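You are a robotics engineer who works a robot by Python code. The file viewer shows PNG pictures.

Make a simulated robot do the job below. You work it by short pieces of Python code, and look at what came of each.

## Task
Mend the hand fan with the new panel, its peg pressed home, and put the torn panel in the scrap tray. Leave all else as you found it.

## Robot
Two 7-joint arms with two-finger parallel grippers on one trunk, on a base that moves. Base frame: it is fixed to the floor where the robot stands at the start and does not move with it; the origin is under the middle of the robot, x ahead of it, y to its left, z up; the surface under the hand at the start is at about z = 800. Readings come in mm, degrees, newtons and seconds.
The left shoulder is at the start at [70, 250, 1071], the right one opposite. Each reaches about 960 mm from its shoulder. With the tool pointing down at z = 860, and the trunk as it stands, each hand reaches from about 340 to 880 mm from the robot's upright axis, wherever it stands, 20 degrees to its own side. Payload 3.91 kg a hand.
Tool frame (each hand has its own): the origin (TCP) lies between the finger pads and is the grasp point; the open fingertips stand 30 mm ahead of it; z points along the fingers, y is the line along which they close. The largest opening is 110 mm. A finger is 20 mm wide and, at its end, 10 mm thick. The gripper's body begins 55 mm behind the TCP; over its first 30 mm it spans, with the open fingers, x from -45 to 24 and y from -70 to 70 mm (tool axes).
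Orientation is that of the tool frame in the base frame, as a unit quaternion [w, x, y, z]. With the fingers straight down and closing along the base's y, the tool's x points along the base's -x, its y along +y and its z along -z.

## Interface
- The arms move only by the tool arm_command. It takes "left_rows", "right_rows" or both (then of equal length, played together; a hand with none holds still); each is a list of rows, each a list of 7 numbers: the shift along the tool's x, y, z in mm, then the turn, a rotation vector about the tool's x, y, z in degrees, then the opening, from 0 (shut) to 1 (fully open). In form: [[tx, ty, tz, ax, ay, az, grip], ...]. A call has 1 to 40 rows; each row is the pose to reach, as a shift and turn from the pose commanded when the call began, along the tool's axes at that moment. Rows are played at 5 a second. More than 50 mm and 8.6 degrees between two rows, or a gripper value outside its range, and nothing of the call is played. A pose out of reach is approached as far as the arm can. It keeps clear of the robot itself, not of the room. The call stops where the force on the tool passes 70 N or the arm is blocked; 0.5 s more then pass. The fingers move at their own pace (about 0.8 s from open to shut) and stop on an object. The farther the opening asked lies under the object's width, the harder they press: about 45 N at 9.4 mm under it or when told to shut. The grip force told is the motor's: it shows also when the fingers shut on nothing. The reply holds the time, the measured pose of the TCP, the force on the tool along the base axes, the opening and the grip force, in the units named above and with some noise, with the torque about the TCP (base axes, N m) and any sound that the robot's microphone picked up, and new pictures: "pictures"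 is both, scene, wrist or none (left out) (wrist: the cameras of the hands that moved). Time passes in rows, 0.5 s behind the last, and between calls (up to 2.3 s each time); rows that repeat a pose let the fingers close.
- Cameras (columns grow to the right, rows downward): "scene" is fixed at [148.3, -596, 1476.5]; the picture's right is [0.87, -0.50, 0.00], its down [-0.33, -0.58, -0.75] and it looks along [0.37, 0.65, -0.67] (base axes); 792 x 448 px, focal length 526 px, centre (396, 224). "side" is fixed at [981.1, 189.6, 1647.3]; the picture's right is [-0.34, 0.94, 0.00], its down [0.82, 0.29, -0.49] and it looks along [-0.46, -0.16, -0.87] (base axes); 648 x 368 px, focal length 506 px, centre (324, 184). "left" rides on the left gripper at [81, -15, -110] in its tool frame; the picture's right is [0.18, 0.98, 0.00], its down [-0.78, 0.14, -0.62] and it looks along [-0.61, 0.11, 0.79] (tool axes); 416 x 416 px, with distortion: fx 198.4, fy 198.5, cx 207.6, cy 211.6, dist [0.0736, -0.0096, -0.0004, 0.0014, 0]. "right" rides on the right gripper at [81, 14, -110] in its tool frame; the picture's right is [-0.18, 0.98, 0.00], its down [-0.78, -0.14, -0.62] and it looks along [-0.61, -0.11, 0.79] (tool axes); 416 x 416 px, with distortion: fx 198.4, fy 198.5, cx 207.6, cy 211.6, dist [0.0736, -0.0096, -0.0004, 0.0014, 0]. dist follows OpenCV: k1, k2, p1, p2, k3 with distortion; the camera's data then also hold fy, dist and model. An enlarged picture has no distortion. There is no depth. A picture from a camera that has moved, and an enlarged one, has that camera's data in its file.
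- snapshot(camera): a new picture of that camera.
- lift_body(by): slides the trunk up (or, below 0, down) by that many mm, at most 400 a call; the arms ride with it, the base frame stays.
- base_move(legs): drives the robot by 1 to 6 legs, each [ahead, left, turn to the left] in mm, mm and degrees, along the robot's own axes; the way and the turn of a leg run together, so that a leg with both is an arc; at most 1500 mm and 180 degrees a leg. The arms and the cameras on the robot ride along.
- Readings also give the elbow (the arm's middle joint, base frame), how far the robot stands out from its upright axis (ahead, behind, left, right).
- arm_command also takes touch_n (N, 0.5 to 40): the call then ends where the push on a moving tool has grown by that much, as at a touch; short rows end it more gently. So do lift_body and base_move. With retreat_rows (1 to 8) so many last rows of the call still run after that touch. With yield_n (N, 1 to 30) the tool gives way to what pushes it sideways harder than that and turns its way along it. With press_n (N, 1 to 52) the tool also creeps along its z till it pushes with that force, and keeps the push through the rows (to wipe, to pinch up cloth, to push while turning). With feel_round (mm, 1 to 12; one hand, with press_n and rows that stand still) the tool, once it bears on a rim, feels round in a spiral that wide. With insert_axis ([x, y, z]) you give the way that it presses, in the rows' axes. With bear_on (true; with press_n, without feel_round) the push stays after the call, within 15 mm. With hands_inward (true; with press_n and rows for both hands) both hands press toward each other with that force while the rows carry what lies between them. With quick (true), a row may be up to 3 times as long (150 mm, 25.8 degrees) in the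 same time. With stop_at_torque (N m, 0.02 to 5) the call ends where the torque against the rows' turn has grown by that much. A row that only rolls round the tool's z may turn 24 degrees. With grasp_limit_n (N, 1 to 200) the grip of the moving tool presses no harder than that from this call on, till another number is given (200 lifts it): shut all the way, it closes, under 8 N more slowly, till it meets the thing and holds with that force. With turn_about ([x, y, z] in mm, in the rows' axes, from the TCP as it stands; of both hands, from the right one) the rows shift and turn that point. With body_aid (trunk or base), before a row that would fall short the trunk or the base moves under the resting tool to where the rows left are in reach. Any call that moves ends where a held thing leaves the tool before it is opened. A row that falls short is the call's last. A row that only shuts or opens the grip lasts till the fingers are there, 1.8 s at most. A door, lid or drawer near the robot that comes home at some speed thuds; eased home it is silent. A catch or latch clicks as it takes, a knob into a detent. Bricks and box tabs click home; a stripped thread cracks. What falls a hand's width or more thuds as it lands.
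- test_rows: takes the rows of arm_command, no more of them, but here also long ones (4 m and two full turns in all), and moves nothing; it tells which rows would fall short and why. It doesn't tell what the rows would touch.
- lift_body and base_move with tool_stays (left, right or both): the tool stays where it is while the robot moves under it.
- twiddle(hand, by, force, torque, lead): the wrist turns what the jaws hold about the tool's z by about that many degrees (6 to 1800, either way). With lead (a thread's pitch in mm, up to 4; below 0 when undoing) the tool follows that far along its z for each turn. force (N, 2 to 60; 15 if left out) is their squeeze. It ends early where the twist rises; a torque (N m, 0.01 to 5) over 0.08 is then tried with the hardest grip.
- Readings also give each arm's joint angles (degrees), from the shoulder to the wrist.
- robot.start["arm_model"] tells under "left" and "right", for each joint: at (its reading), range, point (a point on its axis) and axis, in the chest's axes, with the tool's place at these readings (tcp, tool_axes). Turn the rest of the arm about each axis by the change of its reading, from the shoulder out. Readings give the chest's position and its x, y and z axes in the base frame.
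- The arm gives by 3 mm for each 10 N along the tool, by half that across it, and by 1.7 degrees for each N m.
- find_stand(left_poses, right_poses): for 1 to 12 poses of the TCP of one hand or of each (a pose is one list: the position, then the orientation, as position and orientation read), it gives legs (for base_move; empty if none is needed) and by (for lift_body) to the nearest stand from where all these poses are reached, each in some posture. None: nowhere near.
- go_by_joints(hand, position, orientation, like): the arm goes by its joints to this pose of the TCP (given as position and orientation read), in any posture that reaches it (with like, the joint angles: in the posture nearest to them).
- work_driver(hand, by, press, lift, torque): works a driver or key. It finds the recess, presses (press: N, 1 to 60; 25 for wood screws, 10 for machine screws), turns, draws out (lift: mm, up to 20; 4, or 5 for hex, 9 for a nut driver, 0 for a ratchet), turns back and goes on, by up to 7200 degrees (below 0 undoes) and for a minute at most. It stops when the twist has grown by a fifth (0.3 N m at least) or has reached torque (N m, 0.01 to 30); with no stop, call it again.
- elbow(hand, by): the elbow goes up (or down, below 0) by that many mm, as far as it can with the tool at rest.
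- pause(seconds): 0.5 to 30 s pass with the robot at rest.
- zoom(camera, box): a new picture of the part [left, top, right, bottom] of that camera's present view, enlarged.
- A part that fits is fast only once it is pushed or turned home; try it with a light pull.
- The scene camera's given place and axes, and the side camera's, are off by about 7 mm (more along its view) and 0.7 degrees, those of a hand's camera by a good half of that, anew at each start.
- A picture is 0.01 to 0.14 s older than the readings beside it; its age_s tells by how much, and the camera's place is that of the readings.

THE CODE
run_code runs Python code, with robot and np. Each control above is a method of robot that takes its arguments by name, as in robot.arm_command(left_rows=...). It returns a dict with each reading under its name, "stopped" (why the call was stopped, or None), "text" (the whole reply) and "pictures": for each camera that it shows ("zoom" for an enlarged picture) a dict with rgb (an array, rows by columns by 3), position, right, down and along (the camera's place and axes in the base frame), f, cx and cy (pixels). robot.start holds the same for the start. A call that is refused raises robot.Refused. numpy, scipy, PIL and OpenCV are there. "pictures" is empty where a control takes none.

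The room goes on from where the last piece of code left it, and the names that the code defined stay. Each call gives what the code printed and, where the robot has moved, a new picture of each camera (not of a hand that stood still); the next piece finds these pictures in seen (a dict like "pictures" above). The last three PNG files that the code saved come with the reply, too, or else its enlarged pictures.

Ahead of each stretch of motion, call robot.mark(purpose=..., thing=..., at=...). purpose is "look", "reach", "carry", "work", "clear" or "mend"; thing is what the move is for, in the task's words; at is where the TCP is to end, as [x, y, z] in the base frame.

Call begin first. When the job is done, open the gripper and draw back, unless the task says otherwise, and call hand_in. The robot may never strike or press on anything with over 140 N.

Request:
begin()

```text
The code runs in /workdir/runs/start0.
time: 0.0
left_position: [574.1, 93.1, 1060.3]
left_orientation: [0.0, 0.0, 1.0, 0.001]
left_contact_force: [0.3, -0.2, 0.9]
left_moment: [0.03, 0.01, 0.02]
left_opening: 110.1
left_grasp_force: 0.0
left_joint angles: [92.1, 25.0, -65.3, 94.3, 93.9, -115.3, 70.5]
left_elbow: [440.4, 401.9, 1091.5]
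right_position: [544.9, -296.4, 1020.9]
right_orientation: [-0.001, 0.0, 1.0, 0.0]
right_contact_force: [0.1, -0.9, -0.1]
right_moment: [0.0, -0.01, 0.01]
right_opening: 110.2
right_grasp_force: 0.2
right_joint angles: [84.0, 52.1, -59.9, 106.8, -86.2, 115.2, -125.5]
right_elbow: [330.5, -555.8, 1055.1]
trunk travel left (down, up): [-506.0, 434.0]
robot x, y, heading: [-2.0, -1.2, -0.2]
stands out: [625.0, 290.0, 483.0, 640.0]
chest position: [4.3, -1.7, 1070.3]
chest axes: [[1.0, 0.0, -0.0042], [0.0, 1.0, 0.0008], [0.0042, -0.0008, 1.0]]
at 0 s; pictures: scene, right, left, side
```

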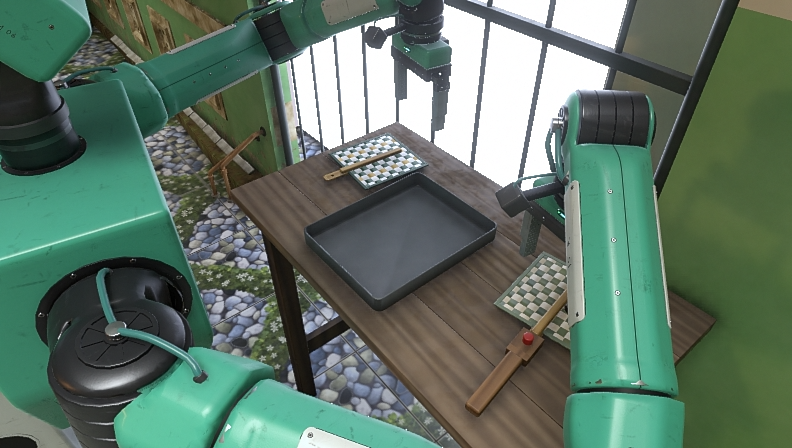

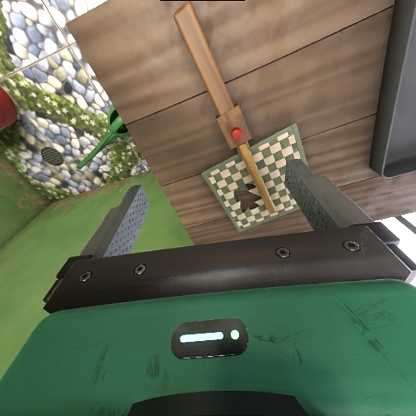

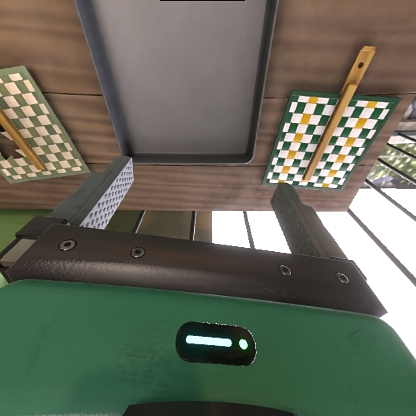

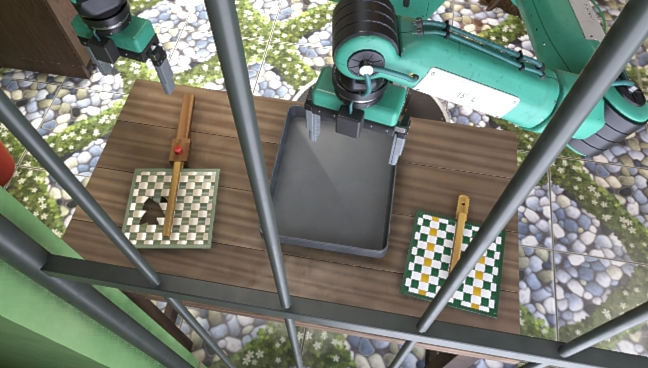

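```python
from PIL import Image
print(robot.start.keys())
def sv(p,name):
    Image.fromarray(np.asarray(p['rgb']).astype(np.uint8)).save(name)
z1=robot.zoom(camera='side',box=[140,100,220,180])['pictures']['zoom']; sv(z1,'a.png')
z2=robot.zoom(camera='scene',box=[485,300,575,390])['pictures']['zoom']; sv(z2,'b.png')
z3=robot.zoom(camera='right',box=[195,90,275,170])['pictures']['zoom']; sv(z3,'c.png')
for z in (z1,z2,z3): print({k:(v if k!='rgb' else v.shape) for k,v in z.items()})
for k,z in robot.start['pictures'].items(): print(k,{k:(v if k!='rgb' else v.shape) for k,v in z.items()})
print(robot.start['arm_model'])
```

```text
dict_keys(['stopped', 'text', 'time', 'left_position', 'left_orientation', 'left_contact_force', 'left_moment', 'left_opening', 'left_grasp_force', 'left_joint angles', 'left_elbow', 'right_position', 'right_orientation', 'right_contact_force', 'right_moment', 'right_opening', 'right_grasp_force', 'right_joint angles', 'right_elbow', 'trunk travel left (down, up)', 'robot x, y, heading', 'stands out', 'chest position', 'chest axes', 'pictures', 'arm_model'])
{'position': array([ 981.1,  189.6, 1647.3]), 'right': array([-0.336 ,  0.9419,  0.    ]), 'down': array([ 0.8234,  0.2937, -0.4856]), 'along': array([-0.4573, -0.1632, -0.8742]), 'f': 2325.5, 'cx': 986.4, 'cy': 386.4, 'age_s': 0.097, 'rgb': (368, 648, 3)}
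{'position': array([ 148.3, -596. , 1476.5]), 'right': array([ 0.8665, -0.4992,  0.    ]), 'down': array([-0.3321, -0.5764, -0.7467]), 'along': array([ 0.3727,  0.647 , -0.6652]), 'f': 2619.4, 'cx': -271.0, 'cy': -378.3, 'age_s': 0.09, 'rgb': (448, 792, 3)}
{'position': array([ 463.2, -281. , 1130.5]), 'right': array([0.1784, 0.984 , 0.0014]), 'down': array([ 0.7752, -0.1415,  0.6157]), 'along': array([ 0.606 , -0.1088, -0.788 ]), 'f': 1043.1, 'cx': 66.1, 'cy': 627.3, 'age_s': 0.1, 'rgb': (416, 416, 3)}
scene {'position': array([ 148.3, -596. , 1476.5]), 'right': array([ 0.8665, -0.4992,  0.    ]), 'down': array([-0.3321, -0.5764, -0.7467]), 'along': array([ 0.3727,  0.647 , -0.6652]), 'f': 526.2, 'cx': 396.0, 'cy': 224.0, 'age_s': 0.09, 'rgb': (448, 792, 3)}
right {'position': array([ 463.2, -281. , 1130.5]), 'right': array([0.1784, 0.984 , 0.0014]), 'down': array([ 0.7752, -0.1415,  0.6157]), 'along': array([ 0.606 , -0.1088, -0.788 ]), 'f': 198.4, 'cx': 207.6, 'cy': 211.6, 'fy': 198.5, 'dist': array([ 0.0736, -0.0096, -0.0004,  0.0014,  0.    ]), 'model': 'radial', 'age_s': 0.1, 'rgb': (416, 416, 3)}
left {'position': array([ 493.7,   79.5, 1170.8]), 'right': array([-0.1796,  0.9838,  0.0014]), 'down': array([0.776 , 0.1407, 0.6148]), 'along': array([ 0.6046,  0.1114, -0.7887]), 'f': 198.4, 'cx': 207.6, 'cy': 211.6, 'fy': 198.5, 'dist': array([ 0.0736, -0.0096, -0.0004,  0.0014,  0.    ]), 'model': 'radial', 'age_s': 0.089, 'rgb': (416, 416, 3)}
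side {'position': array([ 981.1,  189.6, 1647.3]), 'right': array([-0.336 ,  0.9419,  0.    ]), 'down': array([ 0.8234,  0.2937, -0.4856]), 'along': array([-0.4573, -0.1632, -0.8742]), 'f': 505.5, 'cx': 324.0, 'cy': 184.0, 'age_s': 0.097, 'rgb': (368, 648, 3)}
{'left': {'at': [92.07, 25.05, -65.31, 94.29, 93.92, -115.27, 70.5], 'range': [[-66.0, 170.0], [-23.0, 147.0], [-147.0, 147.0], [2.0, 144.0], [-164.0, 164.0], [-115.0, 115.0], [-172.0, 172.0]], 'point': [[65.5, 175.2, 0.5], [65.5, 250.8, 0.4], [174.2, 301.6, 4.8], [435.0, 403.7, 23.5], [489.0, 310.0, 75.8], [564.2, 95.6, 183.9], [564.6, 95.6, 128.9]], 'axis': [[0.0, -1.0, 0.0008], [-0.0402, 0.0008, 0.9992], [-0.9052, -0.4234, -0.0361], [0.2133, -0.3791, -0.9004], [-0.2988, 0.8521, -0.4296], [-0.9426, -0.3339, -0.0068], [-0.0074, 0.0006, 1.0]], 'slides': [False, False, False, False, False, False, False], 'tcp': [565.6, 95.5, -6.1], 'tool_axes': [[-1.0, -0.0002, -0.0074], [-0.0002, 1.0, -0.0006], [0.0074, -0.0006, -1.0]]}, 'right': {'at': [84.01, 52.14, -59.9, 106.76, -86.24, 115.22, -125.54], 'range': [[-66.0, 170.0], [-23.0, 147.0], [-147.0, 147.0], [2.0, 144.0], [-164.0, 164.0], [-115.0, 115.0], [-172.0, 172.0]], 'point': [[65.5, -173.6, 0.7], [65.5, -249.2, 0.8], [138.8, -343.9, -6.5], [324.4, -554.4, -14.9], [402.2, -479.3, 37.2], [533.7, -294.0, 145.2], [534.2, -294.0, 90.2]], 'axis': [[0.0, -1.0, 0.0008], [-0.1002, -0.0008, -0.995], [0.6106, -0.7896, -0.0609], [-0.3073, -0.3071, 0.9007], [0.5229, 0.7364, 0.4294], [-0.8136, 0.5814, -0.0065], [0.0074, -0.0009, -1.0]], 'slides': [False, False, False, False, False, False, False], 'tcp': [535.1, -294.2, -44.7], 'tool_axes': [[-1.0, 0.0001, -0.0074], [0.0001, 1.0, -0.0009], [0.0074, -0.0009, -1.0]]}}
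at 0 s; pictures: a.png, b.png, c.png
```

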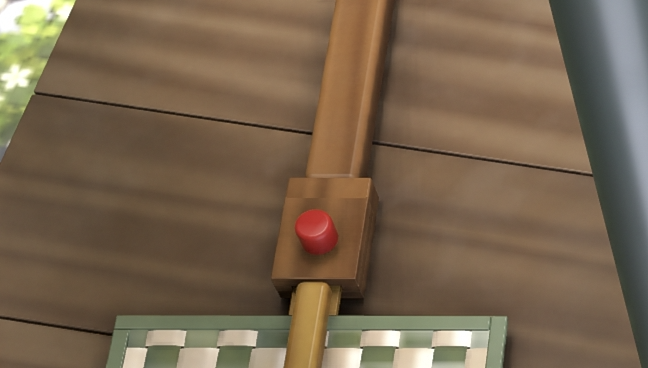

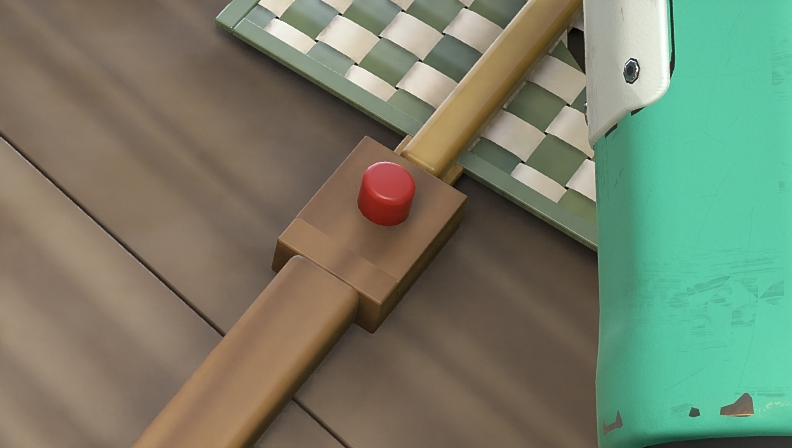

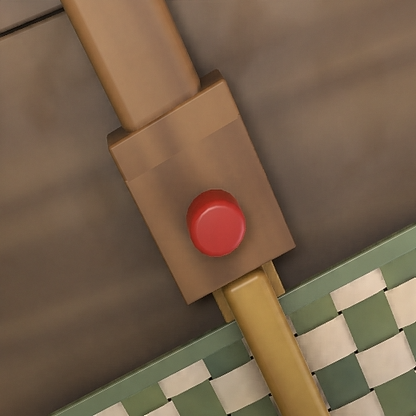

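```python
Z={}
Z['side_sock']=z1;Z['scene_sock']=z2;Z['right_sock']=z3
def zm(cam,box,name):
    z=robot.zoom(camera=cam,box=box)['pictures']['zoom']; sv(z,name+'.png'); Z[name]=z; return z
zm('side',[430,185,500,235],'side_new')
zm('scene',[315,150,385,190],'scene_new')
zm('left',[325,35,395,105],'left_new');
```

```text
at 0 s; pictures: side_new.png, scene_new.png, left_new.png
```

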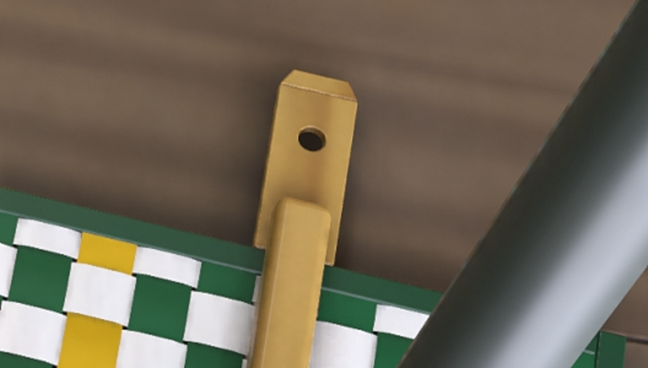

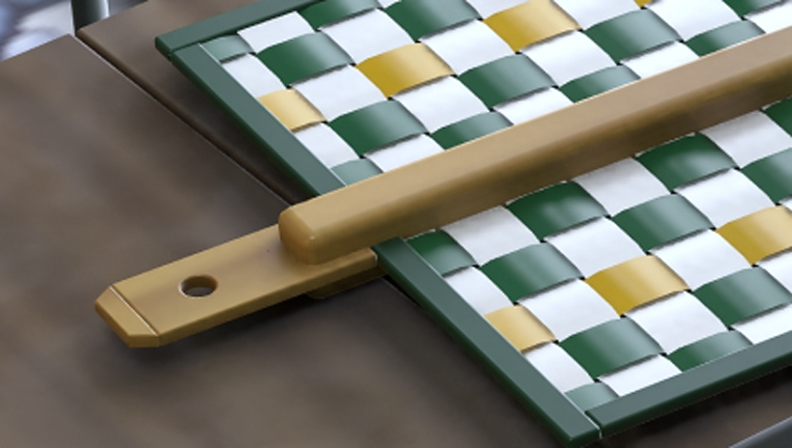

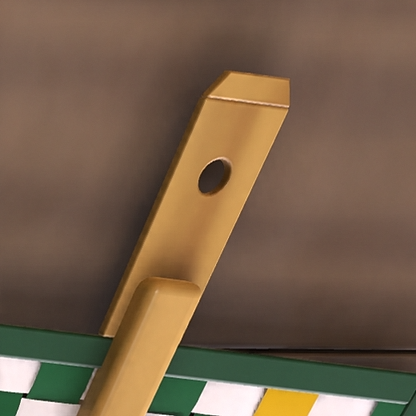

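```python
zm('side',[90,80,270,260],'side_fan')
zm('right',[140,0,340,240],'right_fan')
zm('left',[250,35,416,200],'left_pan');
```

```text
at 0 s; pictures: side_fan.png, right_fan.png, left_pan.png
```

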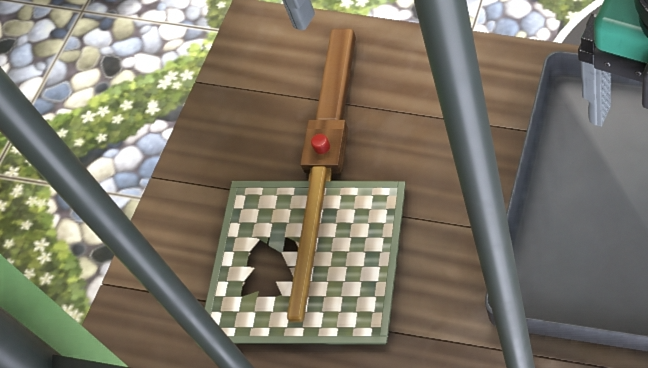

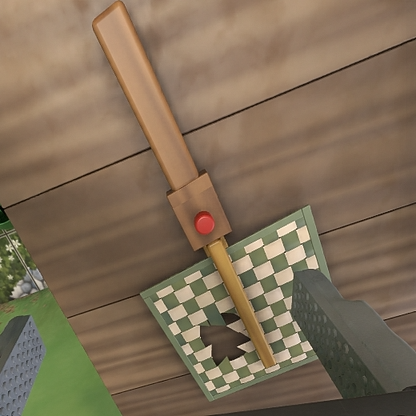

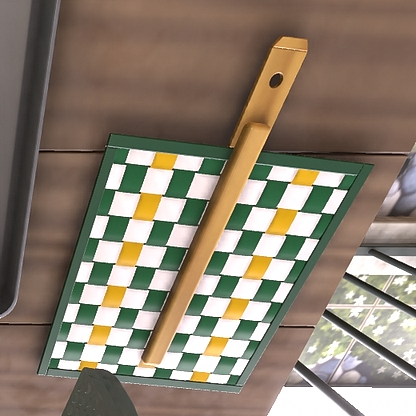

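```python
zm('side',[380,180,540,330],'side_pan')
zm('scene',[310,120,440,200],'scene_pan')
zm('scene',[440,240,620,430],'scene_fan');
```

```text
at 0 s; pictures: side_pan.png, scene_pan.png, scene_fan.png
```

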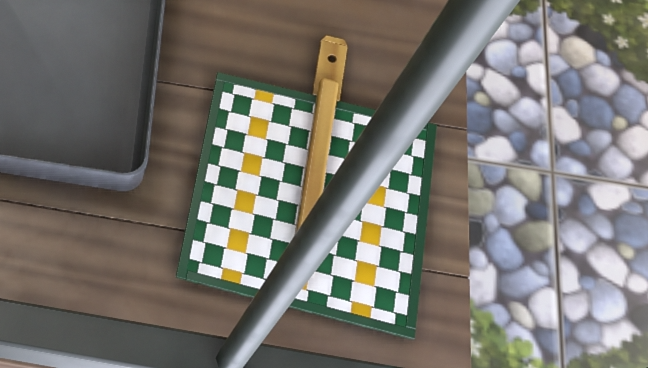

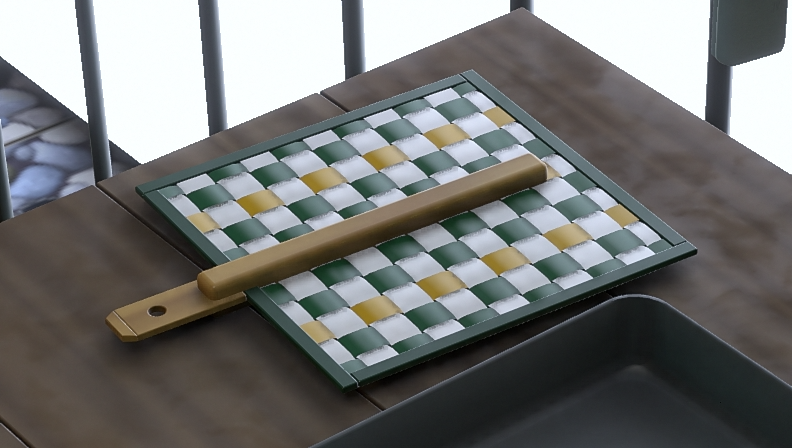

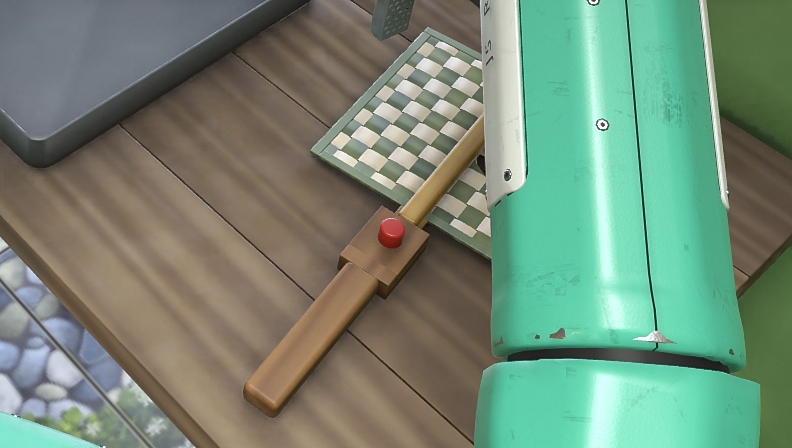

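```python
import cv2
from scipy.spatial.transform import Rotation as R
from scipy.optimize import least_squares
np.set_printoptions(precision=2,suppress=True,linewidth=150)
def ray(p,uv):
    u,v=uv
    if 'dist' in p:
        K=np.array([[p['f'],0,p['cx']],[0,p['fy'],p['cy']],[0,0,1.]])
        x,y=cv2.undistortPoints(np.array([[[u,v]]],float),K,np.array(p['dist']))[0,0]
    else: x=(u-p['cx'])/p['f']; y=(v-p['cy'])/p['f']
    d=np.array(p['along'])+x*np.array(p['right'])+y*np.array(p['down'])
    return np.array(p['position'],float),d/np.linalg.norm(d)
def tri(obs):
    A=np.zeros((3,3));b=np.zeros(3);rs=[ray(p,uv) for p,uv in obs]
    for o,d in rs:
        M=np.eye(3)-np.outer(d,d);A+=M;b+=M@o
    X=np.linalg.solve(A,b)
    return X,np.array([np.linalg.norm(np.cross(X-o,d)) for o,d in rs])
def atz(p,uv,z):
    o,d=ray(p,uv);return o+d*(z-o[2])/d[2]
def proj(p,X):
    v=np.array(X,float)-p['position'];c=np.array([v@p['right'],v@p['down'],v@p['along']])
    if 'dist' in p:
        K=np.array([[p['f'],0,p['cx']],[0,p['fy'],p['cy']],[0,0,1.]])
        return cv2.projectPoints(c[None],np.zeros(3),np.zeros(3),K,np.array(p['dist']))[0][0,0]
    return np.array([p['cx']+p['f']*c[0]/c[2],p['cy']+p['f']*c[1]/c[2]])
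F={
'peg':{'side_sock':(313.5,224),'scene_sock':(387.5,181),'right_sock':(217.5,230)},
'h-':{'side_sock':(290,178),'scene_sock':(381,304),'right_sock':(110,147)},
'h+':{'side_sock':(372,178),'scene_sock':(277,239),'right_sock':(224,80)},
'p-':{'side_sock':(272,279),'scene_sock':(467,196),'right_sock':(188,304)},
'p+':{'side_sock':(358,280),'scene_sock':(365,136),'right_sock':(296,247)},
'oldc+':{'side_sock':(506,317),'scene_sock':(215,19),'right_fan':(309,205)},
'oldc-':{'side_sock':(116,316),'right_fan':(139.5,293)},
'oldf+':{'side_fan':(387,342),'scene_fan':(428,27)},
'hend':{'side_fan':(341,30),'right_fan':(108,14),'scene_fan':(260,393)},
'oldribend':{'side_fan':(295,318),'right_fan':(270,364)},
'hole':{'side_new':(312,139),'scene_new':(198,285),'left_new':(214.5,176)},
'tang-':{'side_new':(280,84),'scene_new':(159,336),'left_new':(205.5,97)},
'tang+':{'side_new':(357,100),'scene_new':(111,286),'left_new':(289,107)},
'newc-':{'side_pan':(218,73),'scene_pan':(345,388),'left_pan':(110,134)},
'newc+':{'side_pan':(436,125),'scene_pan':(135,187),'left_pan':(373,164)},
'newf-':{'side_pan':(177,276),'scene_pan':(696,249),'left_pan':(38,374)},
'newf+':{'side_pan':(415,337),'scene_pan':(471,70),'left_pan':(243,395)},
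}
for k,v in F.items():
    X,e=tri([(Z[n],uv) for n,uv in v.items()]);print(k,X,e)
```

```text
peg [ 568.25 -263.37  809.29] [3.42 9.6  9.96]
h- [ 543.69 -291.48  795.87] [3.61 9.41 9.79]
h+ [ 531.49 -256.99  796.85] [ 3.16  9.84 10.31]
p- [ 593.73 -273.98  796.99] [ 3.78  9.94 10.07]
p+ [ 581.48 -239.15  797.23] [ 3.36 10.69 10.6 ]
oldc+ [ 573.08 -173.03  793.23] [ 1.94 11.52 11.96]
oldc- [ 628.59 -325.06  799.42] [2.78 2.78]
oldf+ [ 728.83 -125.26  788.  ] [6.35 6.35]
hend [ 427.84 -312.61  795.01] [ 3.11 10.14  7.72]
oldribend [ 736.43 -196.75  808.5 ] [2.47 2.47]
hole [484.4  293.94 790.91] [ 0.87 14.08 14.89]
tang- [470.94 282.71 790.55] [ 0.95 13.94 14.88]
tang+ [469.35 302.29 791.52] [ 0.93 14.46 15.38]
newc- [526.37 213.65 787.13] [ 1.58 12.69 11.81]
newc+ [513.31 378.97 791.68] [ 1.12 15.21 16.33]
newf- [695.03 227.09 786.33] [ 5.12 12.34 10.36]
newf+ [680.88 393.41 791.86] [ 3.28 17.38 17.21]
at 0 s; pictures: none, as the robot has not moved
```

```python
zm('scene',[380,60,470,140],'scene_lf')
zm('side',[295,95,415,175],'side_lf')
zm('side',[80,30,190,105],'side_rf');
```

```text
at 0 s; pictures: scene_lf.png, side_lf.png, side_rf.png
```

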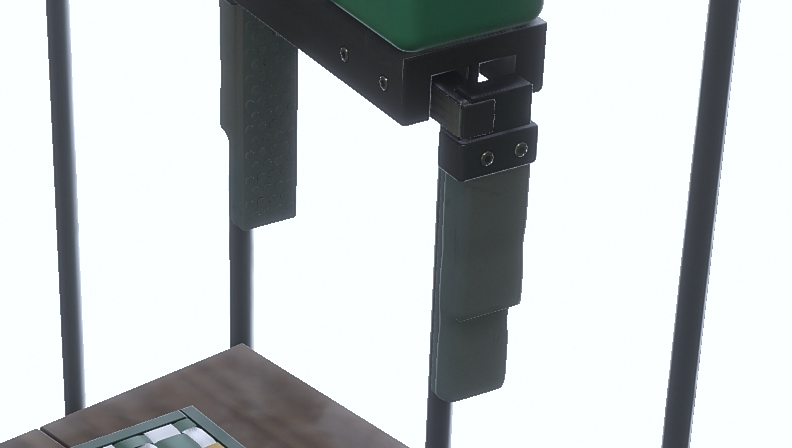

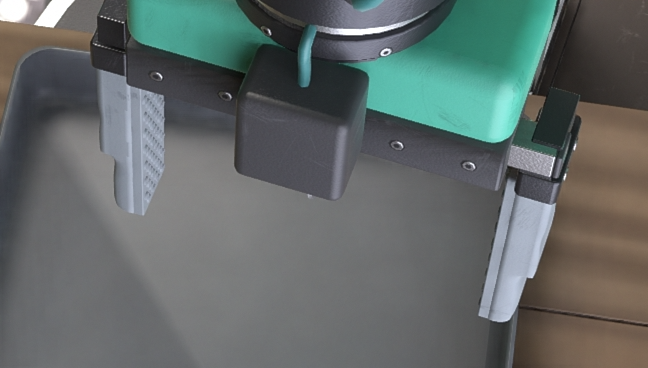

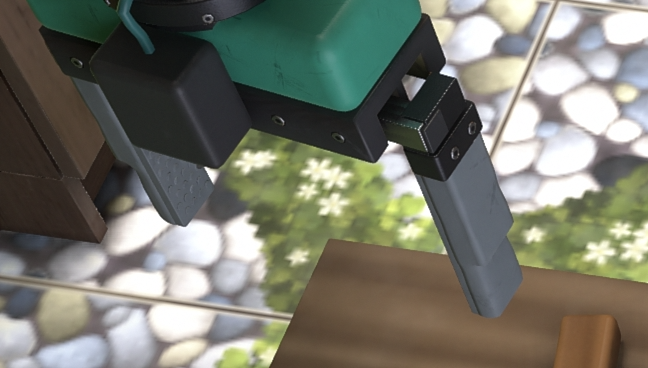

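```python
zm('scene',[500,205,560,265],'scene_rf')
zm('right',[100,170,170,240],'right_f-')
zm('right',[270,145,340,215],'right_f+');
```

```text
at 0 s; pictures: scene_rf.png, right_f-.png, right_f+.png
```

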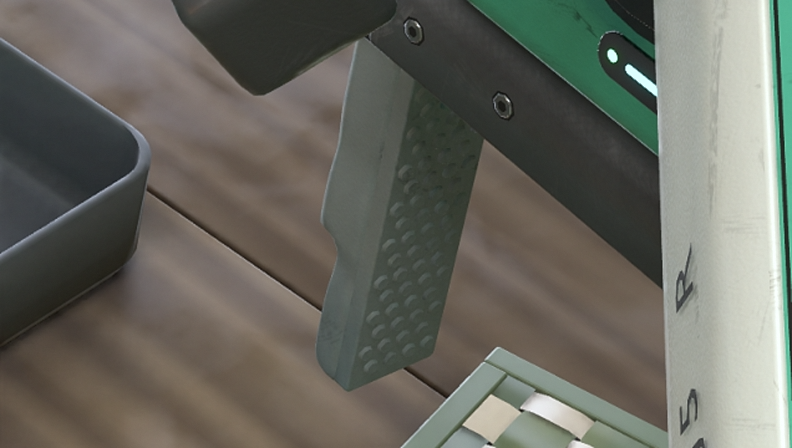

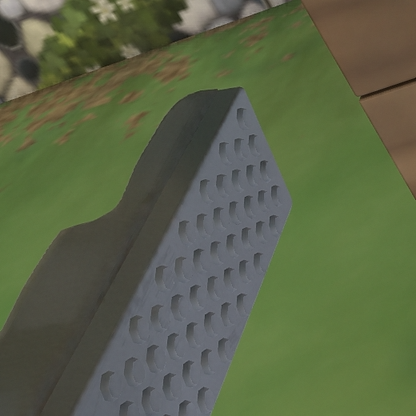

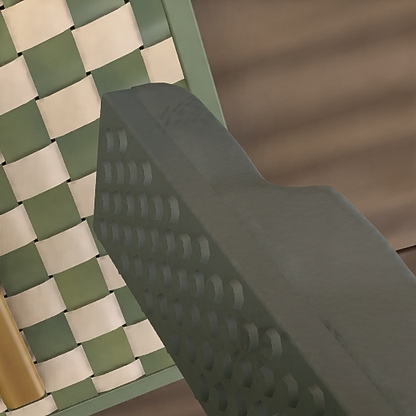

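```python
zm('left',[85,140,155,210],'left_f-')
zm('left',[255,170,325,240],'left_f+')
zm('left',[0,55,130,195],'left_old');
```

```text
at 0 s; pictures: left_f-.png, left_f+.png, left_old.png
```

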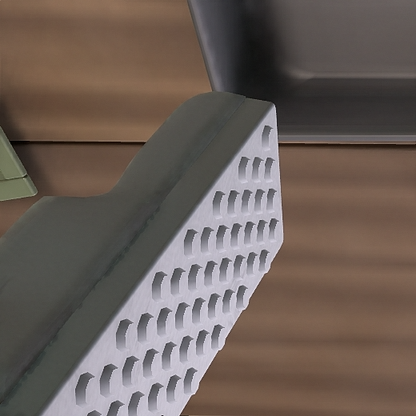

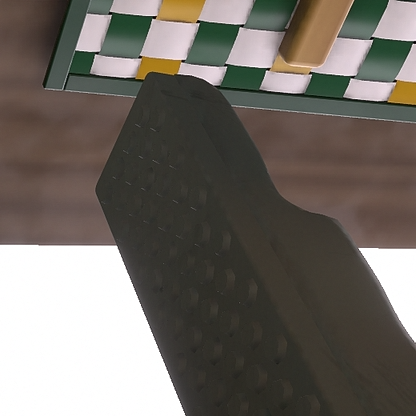

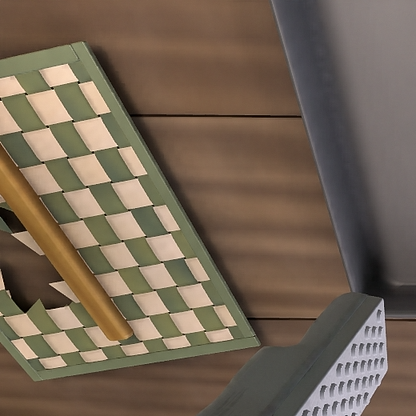

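```python
def Tm(pos,q):
    T=np.eye(4);T[:3,:3]=R.from_quat([q[1],q[2],q[3],q[0]]).as_matrix();T[:3,3]=pos;return T
S=robot.start
T0={h:Tm(S[h+'_position'],S[h+'_orientation']) for h in('left','right')}
def tp(T,v): return T[:3,:3]@np.array(v,float)+T[:3,3]
KN=[('right_f-',(242,87),tp(T0['right'],(10,-55,30))),('right_f-',(291,204),tp(T0['right'],(-10,-55,30))),
('right_f+',(102,95),tp(T0['right'],(10,55,30))),('right_f+',(93,222),tp(T0['right'],(-10,55,30))),
('left_f-',(275,102),tp(T0['left'],(10,-55,30))),('left_f-',(283,243),tp(T0['left'],(-10,-55,30))),
('left_f+',(148,72),tp(T0['left'],(10,55,30))),('left_f+',(96,191),tp(T0['left'],(-10,55,30))),
('scene_rf',(347,391),tp(T0['right'],(10,55,30))),('scene_rf',(433,354),tp(T0['right'],(-10,55,30))),
('scene_lf',(246,230),tp(T0['left'],(10,55,30))),('scene_lf',(296,216),tp(T0['left'],(-10,55,30))),
('side_lf',(144,215),tp(T0['left'],(-10,-55,30))),('side_lf',(478,316),tp(T0['left'],(-10,55,30))),
('side_rf',(184,226),tp(T0['right'],(-10,-55,30))),('side_rf',(214,188),tp(T0['right'],(10,-55,30)))]
for n,uv,X in KN: print(n,uv,proj(Z[n],X))
F['oldc+']['left_old']=(83,41);F['oldf+']['left_old']=(260,345);F['oldribend']['left_old']=(120,336)
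F['oldf-']={'left_old':(34,380),'right_fan':(209,400)}
CAMS=['scene','side','left','right']
def corr(p,c):
    B=np.array([p['right'],p['down'],p['along']]).T
    B2=B@R.from_rotvec(np.radians(c[3:])).as_matrix()
    q=dict(p);q['position']=np.array(p['position'])+B@c[:3];q['right'],q['down'],q['along']=B2.T;return q
def camof(n): return n.split('_')[0]
def BA(F,KN,verbose=True):
    keys=list(F)
    X0=np.array([tri([(Z[n],uv) for n,uv in F[k].items()])[0] for k in keys])
    def res(x):
        C=dict(zip(CAMS,x[:24].reshape(4,6)));X=x[24:].reshape(-1,3);r=[]
        P={n:corr({k:v for k,v in Z[n].items() if k!='rgb'},C[camof(n)]) for n in Z}
        for k,Xk in zip(keys,X):
            w=3 if k in('hend','oldribend') else 1
            for n,uv in F[k].items(): r+=list((proj(P[n],Xk)-uv)/1.5/w)
        for n,uv,Xk in KN:
            d=np.linalg.norm(Xk-P[n]['position']);s=np.hypot(2,0.6*P[n]['f']/d)
            r+=list((proj(P[n],Xk)-uv)/s)
        for c in CAMS:
            s=1 if c in('scene','side') else .55
            r+=list(C[c]/(np.array([5,5,8,.5,.5,.5])*s))
        return np.array(r)
    o=least_squares(res,np.r_[np.zeros(24),X0.ravel()],loss='soft_l1',f_scale=2)
    C=dict(zip(CAMS,o.x[:24].reshape(4,6)));X=dict(zip(keys,o.x[24:].reshape(-1,3)))
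    cov=np.linalg.inv(o.jac.T@o.jac);sd=np.sqrt(np.diag(cov))[24:].reshape(-1,3)
    if verbose:
        print(C,o.cost)
        for k,s in zip(keys,sd): print(k,X[k],s,[np.round(proj(corr(Z[n],C[camof(n)]),X[k])-uv,1) for n,uv in F[k].items()])
        for n,uv,Xk in KN: print(n,proj(corr(Z[n],C[camof(n)]),Xk)-uv)
    return C,X
C,X=BA(F,KN)
```

```text
right_f- (242, 87) [218.36  96.65]
right_f- (291, 204) [272.01 213.06]
right_f+ (102, 95) [ 49.56 106.42]
right_f+ (93, 222) [ 44.85 243.21]
left_f- (275, 102) [295.73 122.99]
left_f- (283, 243) [301.33 260.92]
left_f+ (148, 72) [128.3   84.28]
left_f+ (96, 191) [ 75.4  202.25]
scene_rf (347, 391) [286.34 310.12]
scene_rf (433, 354) [373.6  271.43]
scene_lf (246, 230) [198.25 179.71]
scene_lf (296, 216) [252.82 164.75]
side_lf (144, 215) [152.56 185.82]
side_lf (478, 316) [482.99 283.16]
side_rf (184, 226) [191.13 202.47]
side_rf (214, 188) [221.53 161.07]
{'scene': array([-0.43, -1.87,  5.65,  0.89, -0.72, -0.5 ]), 'side': array([ 1.62, -8.55, -0.22,  0.08,  0.06, -0.22]), 'left': array([ 1.16,  0.55,  7.01, -0.21, -0.48, -0.2 ]), 'right': array([-5.22,  2.4 ,  3.97,  0.57,  0.25, -0.13])} 30.024900172166678
peg [ 562.79 -259.09  826.13] [0.75 0.58 1.13] [array([-0.4, -0.1]), array([1.1, 0.1]), array([ 0.9, -0.9])]
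h- [ 539.06 -286.31  813.92] [0.78 0.6  1.24] [array([-0.1,  0.2]), array([-1.7, -0.1]), array([-0.9,  1. ])]
h+ [ 527.27 -253.04  813.89] [0.77 0.57 1.24] [array([-0.7,  0.7]), array([ 0.3, -0.5]), array([-0.1, -0.9])]
p- [ 587.54 -269.06  814.16] [0.8  0.62 1.18] [array([-0.5, -0.1]), array([-0.6,  0.3]), array([0.2, 0.4])]
p+ [ 575.78 -235.39  813.52] [0.8  0.61 1.17] [array([-1.8,  0.5]), array([ 0.1, -0.2]), array([ 0.7, -1. ])]
oldc+ [ 567.38 -170.32  807.5 ] [0.8  0.63 1.09] [array([ 0.9, -0.3]), array([0.2, 0.5]), array([ 0.2, -0.5]), array([-0.5,  1. ])]
oldc- [ 622.73 -326.    806.57] [1.09 1.24 2.03] [array([0.3, 0. ]), array([-0.6,  0.6])]
oldf+ [ 721.52 -114.25  807.8 ] [1.16 0.93 1.62] [array([0. , 0.9]), array([-1.3,  0.3]), array([-0.8,  0.5])]
hend [ 427.05 -307.24  813.12] [1.79 1.93 4.12] [array([ 1.7, -0.1]), array([-0.8,  0.3]), array([ 0.3, -0.2])]
oldribend [ 729.18 -199.39  810.26] [2.64 2.76 4.21] [array([0.2, 0.8]), array([ 0.4, -0.6]), array([-0.6,  0.1])]
hole [481.99 291.2  808.45] [0.95 1.28 1.5 ] [array([ 0.1, -0.5]), array([0.4, 0.5]), array([0.5, 0.4])]
tang- [468.95 280.27 807.95] [0.94 1.25 1.49] [array([ 0.4, -0.3]), array([0.3, 0.2]), array([-0.,  0.])]
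tang+ [467.23 299.68 808.29] [0.96 1.32 1.52] [array([-0.1,  0.4]), array([-0.3, -0.4]), array([-0.3, -0.3])]
newc- [523.31 211.84 808.02] [0.99 1.21 1.56] [array([-0.7, -0.3]), array([-0.3,  0.2]), array([0.4, 0.8])]
newc+ [509.59 375.4  807.97] [1.13 1.85 1.88] [array([ 0.2, -0.6]), array([0.8, 0.8]), array([1.1, 0.4])]
newf- [686.08 225.35 808.36] [1.17 1.19 1.66] [array([-0.4,  0.1]), array([-0.3,  0.1]), array([0.1, 0.4])]
newf+ [672.76 389.02 809.16] [1.33 1.77 2.01] [array([-0. ,  0.8]), array([-0.7, -1.4]), array([-2.5, -2. ])]
oldf- [ 777.31 -270.25  805.73] [2.24 2.   2.71] [array([ 0.1, -0.3]), array([-0. ,  0.5])]
right_f- [ 0.34 -1.42]
right_f- [3.63 2.38]
right_f+ [-4.59 -2.06]
right_f+ [-4.35 12.5 ]
left_f- [ 1.87 -3.99]
left_f- [1.8  0.54]
left_f+ [ 1.79 -2.95]
left_f+ [-2.96  2.12]
scene_rf [0.36 0.76]
scene_rf [ 3.02 -0.73]
scene_lf [-3.15 -0.68]
scene_lf [ 1.67 -1.32]
side_lf [1.91 0.63]
side_lf [-2.32 -1.13]
side_rf [2.07 0.63]
side_rf [ 2.71 -2.88]
at 0 s; pictures: none, as the robot has not moved
```

```python
zm('side',[240,90,420,270],'side_tray')
zm('scene',[290,160,510,320],'scene_tray')
for k in CAMS: Z[k+'_0']=S['pictures'][k]
im=Image.fromarray(S['pictures']['side']['rgb']).resize((1296,736),Image.LANCZOS);im.save('side2.png')
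```

```text
at 0 s; pictures: side_tray.png, scene_tray.png, side2.png
```

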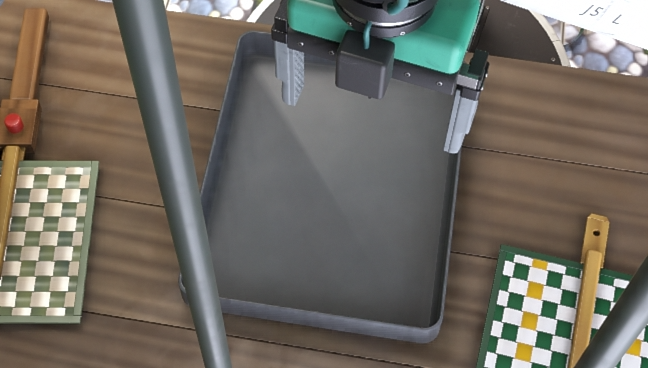

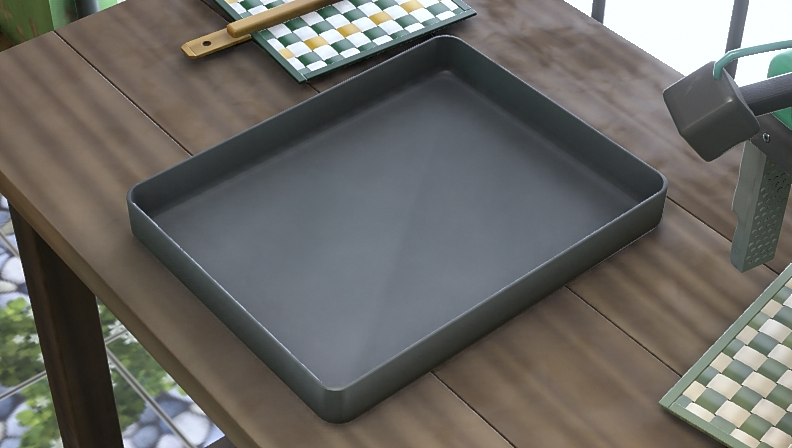

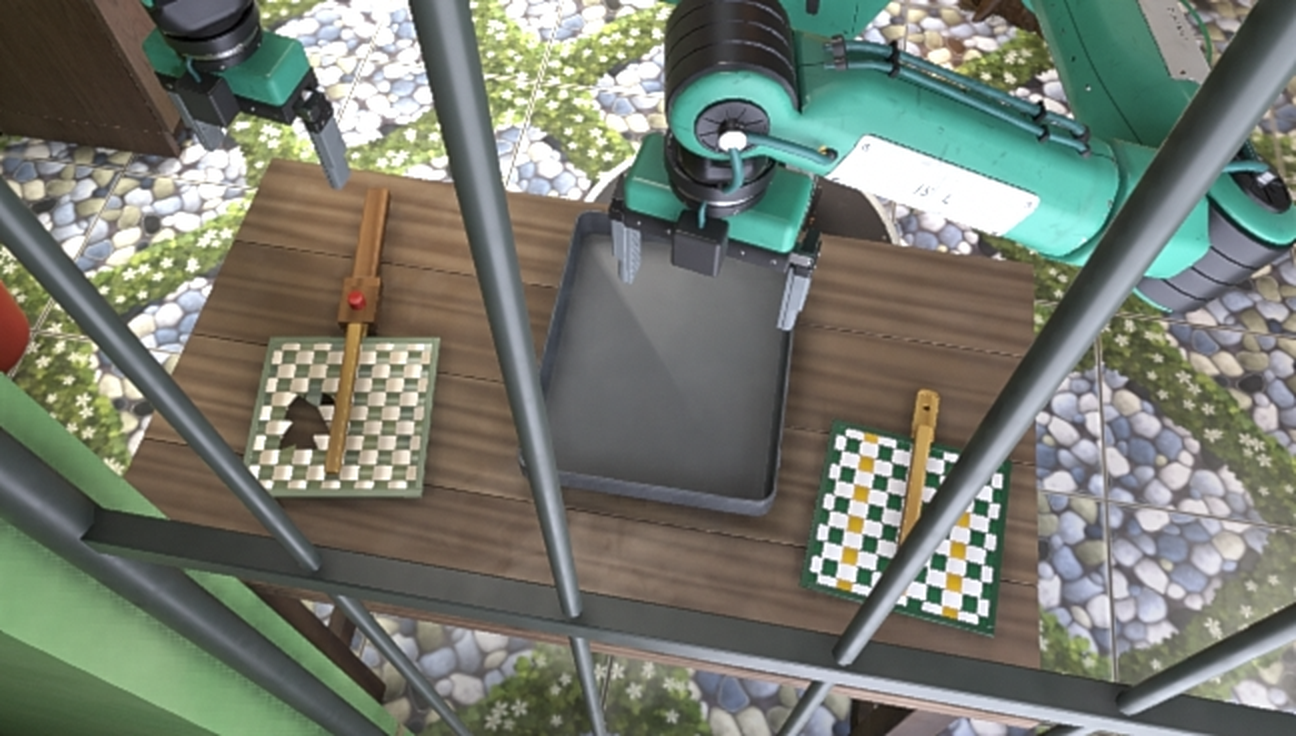

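```python
def up(name,box,s,out):
    Image.fromarray(Z[name]['rgb']).crop(box).resize((int((box[2]-box[0])*s),int((box[3]-box[1])*s)),Image.BICUBIC).save(out)
z=robot.zoom(camera='side',box=[160,135,196,171])['pictures']['zoom'];Z['side_m']=z
z=robot.zoom(camera='scene',box=[320,162,360,184])['pictures']['zoom'];Z['scene_t']=z
up('side_m',(140,0,508,368),2,'a.png');up('scene_t',(0,0,792,448),1.5,'b.png')
Image.fromarray(S['pictures']['scene']['rgb']).resize((1584,896),Image.LANCZOS).save('c.png')
```

```text
at 0 s; pictures: a.png, b.png, c.png
```

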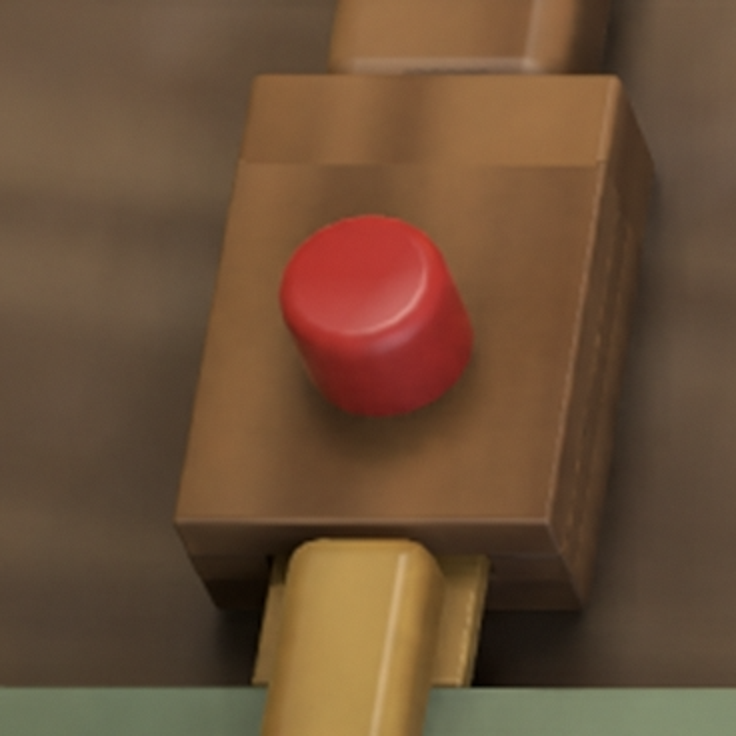

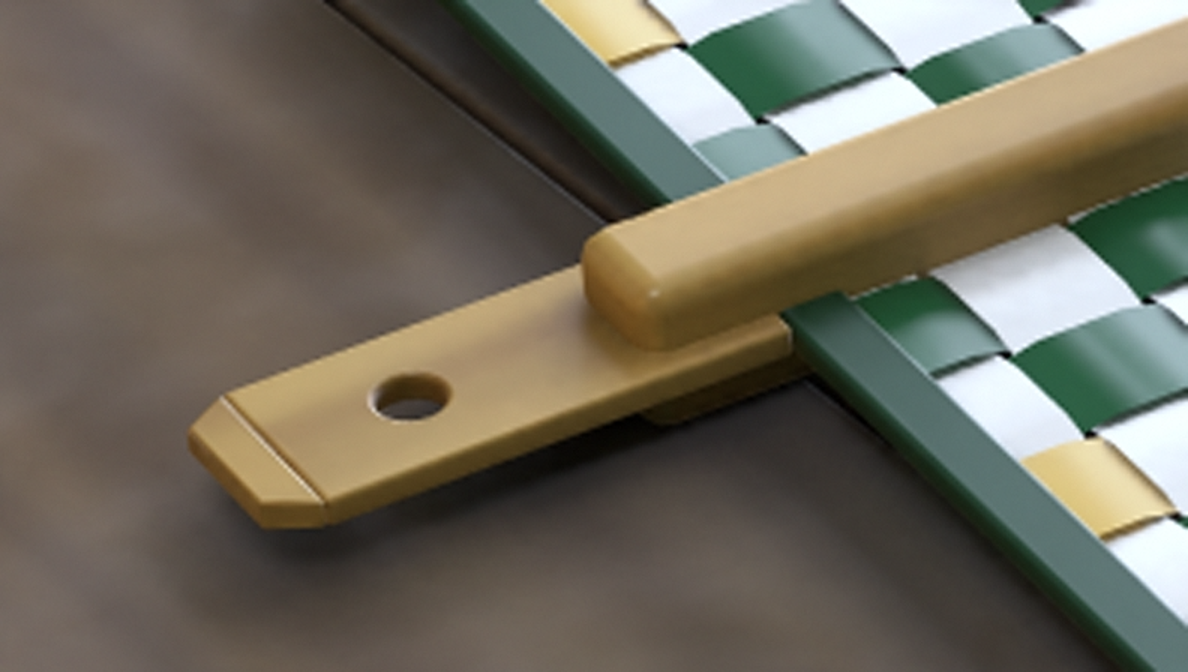

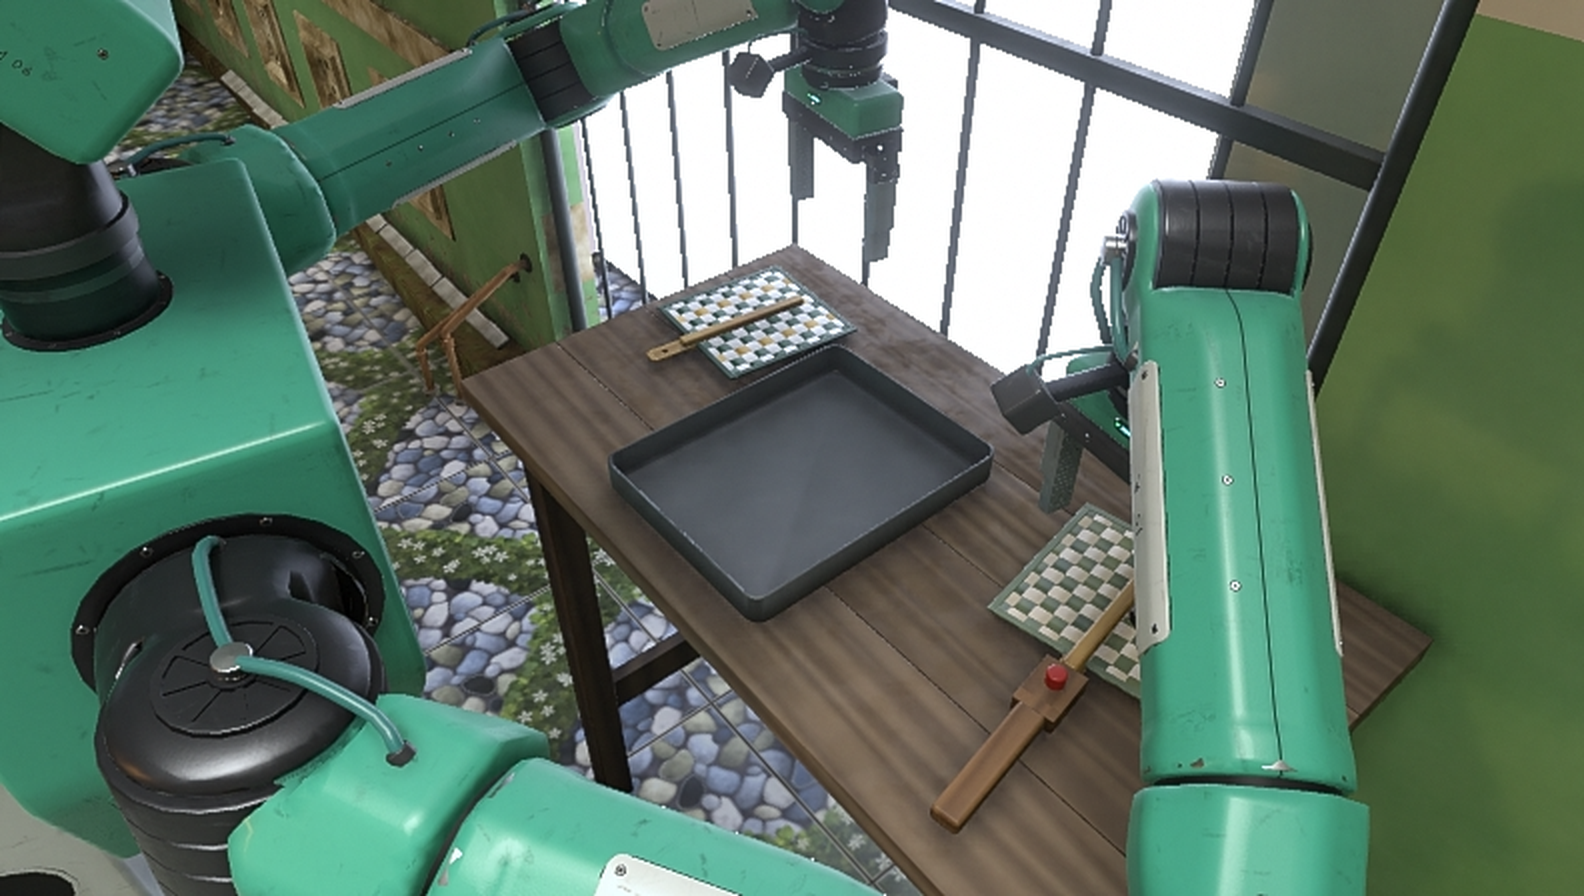

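```python
P={n:corr(Z[n],C[camof(n)]) for n in Z}
h=lambda u,v:(u/2,v/2)
print('table near-left',tri([(P['side_0'],h(1032,264)),(P['scene_0'],h(462,379))]))
print('table near-right',tri([(P['side_rf'],(329,239)),(P['right_0'],(68,23))]))
for uv in [(794,243),(1433,638)]: print('far',atz(P['scene_0'],h(*uv),798))
print('bar1',tri([(P['side_0'],h(310,565)),(P['scene_0'],h(1238,102))]))
print('bar2',tri([(P['side_0'],h(571,610)),(P['scene_0'],h(1097,52))]))
print('bar3',tri([(P['side_0'],h(845,658)),(P['scene_0'],h(978,10))]))
# tray
print('tray far-left rim',tri([(P['side_tray'],(436,324)),(P['scene_tray'],(445,35))]))
print('tray near-right rim',tri([(P['side_tray'],(244,35)),(P['scene_tray'],(337,389))]))
for uv in [(445,35),(337,389),(128,195),(667,183)]: print('rim',atz(P['scene_tray'],uv,828))
# heights on socket corner
def hgt(p,uv,xy):
    o,d=ray(p,uv);t=((np.array(xy)-o[:2])@d[:2])/(d[:2]@d[:2]);return o+t*d
m=lambda u,v:(140+u/2,v/2)
c=atz(P['side_m'],m(550,522),813.8);print(c,hgt(P['side_m'],m(584,610),c[:2]),hgt(P['side_m'],m(563,556),c[:2]),hgt(P['side_m'],m(571,579),c[:2]))
c=atz(P['scene_sock'],(381,304),813.8);print(c,hgt(P['scene_sock'],(373,333),c[:2]))
print('knob dia',np.linalg.norm(atz(P['side_m'],m(281,295),825)-atz(P['side_m'],m(450,265),825)))
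print('rib w',np.linalg.norm(atz(P['side_m'],m(283,600),813)-atz(P['side_m'],m(422,600),813)))
print('new rib ends',tri([(P['left_pan'],(257,126)),(P['scene_pan'],(207,278)),(P['side_pan'],(329,82))]),tri([(P['left_pan'],(151,362)),(P['scene_pan'],(539,159))]))
print('old rib ends',atz(P['side_fan'],(295,318),814),atz(P['right_fan'],(270,365),814),atz(P['right_sock'],(243,281),814))
```

```text
table near-left (array([277.73, 358.9 , 800.72]), array([0.6, 0.6]))
table near-right (array([ 415.93, -444.55,  796.7 ]), array([1.86, 1.86]))
far [725.77 440.67 798.  ]
far [ 869.69 -366.25  798.  ]
bar1 (array([ 873.09,  -38.68, 1126.21]), array([0.02, 0.02]))
bar2 (array([ 848.05,  102.2 , 1126.19]), array([0.22, 0.22]))
bar3 (array([ 822.88,  244.19, 1125.85]), array([0.79, 0.79]))
tray far-left rim (array([628.89, 178.59, 835.07]), array([0.1, 0.1]))
tray near-right rim (array([397.88, -87.64, 831.77]), array([0., 0.]))
rim [634.13 187.21 828.  ]
rim [399.33 -84.68 828.  ]
rim [356.79 132.56 828.  ]
rim [676.07 -31.92 828.  ]
[ 575.13 -235.96  813.8 ] [ 575.44 -236.25  798.01] [ 575.26 -236.08  807.76] [ 575.4  -236.21  803.69]
[ 539.52 -286.54  813.8 ] [ 539.51 -286.53  798.97]
knob dia 15.965311900082819
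rib w 13.17375440683926
new rib ends (array([504.53, 292.13, 813.91]), array([1.62, 1.49, 0.98])) (array([656.22, 300.46, 817.73]), array([0.54, 0.54]))
old rib ends [ 729.75 -198.24  814.  ] [ 728.23 -200.87  814.  ] [ 583.29 -251.95  814.  ]
at 0 s; pictures: none, as the robot has not moved
```

```python
def Rt(psi,tau=0):
    p,t=np.radians([psi,tau]);z=np.array([-np.sin(t)*np.cos(p),-np.sin(t)*np.sin(p),-np.cos(t)]);y=np.array([-np.sin(p),np.cos(p),0]);return np.array([np.cross(y,z),y,z]).T
def pose(pt,psi,tau=0,ref=(0,0,0)):
    T=np.eye(4);T[:3,:3]=Rt(psi,tau);T[:3,3]=np.array(pt,float)-T[:3,:3]@np.array(ref,float);return T
def pq(T):
    q=R.from_matrix(T[:3,:3]).as_quat();return [float(a) for a in list(T[:3,3])+[q[3],q[0],q[1],q[2]]]
def U(a): return np.array([np.cos(np.radians(a)),np.sin(np.radians(a)),0])
def sh(T,v): T=T.copy();T[:3,3]+=np.array(v,float);return T
hole=np.array([562.7,-259.0,809.]);psiF=19.7;holeN=np.array([482,291.2,809.]);psiN=4.7
tray=np.array([514,45,812.]);psiT=11
REF=(-10,0,30)
for tau,d in[(0,130),(20,110),(30,90),(35,80)]:
    LP=[pose(hole+d*U(psiF),psiF,tau,REF),pose(hole+(d+55)*U(psiF),psiF,tau,REF),pose(hole+(d+55)*U(psiF)+[0,0,60],psiF,tau,REF),pose(tray+(d-90)*U(psiT),psiT,tau,REF),pose(holeN+d*U(psiN),psiN,tau,REF),pose(holeN+d*U(psiN)+[0,0,60],psiN,tau,REF)]
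    RP=[pose([562.7,-259,845],0),pose([562.7,-259,900],0),pose([520,-274,860],0)]
    r=robot.find_stand(left_poses=[pq(T) for T in LP],right_poses=[pq(T) for T in RP]);print(tau,d,r['text'])
```

```text
0 130 legs: [[150.0, -150.0, 0.0]]
by: 0.0
20 110 legs: [[150.0, -225.0, 0.0]]
by: 0.0
30 90 legs: [[150.0, -225.0, 0.0]]
by: 0.0
35 80 legs: [[150.0, -75.0, 0.0], [0.0, 0.0, -15.0]]
by: 0.0
at 0 s; pictures: scene, side
```

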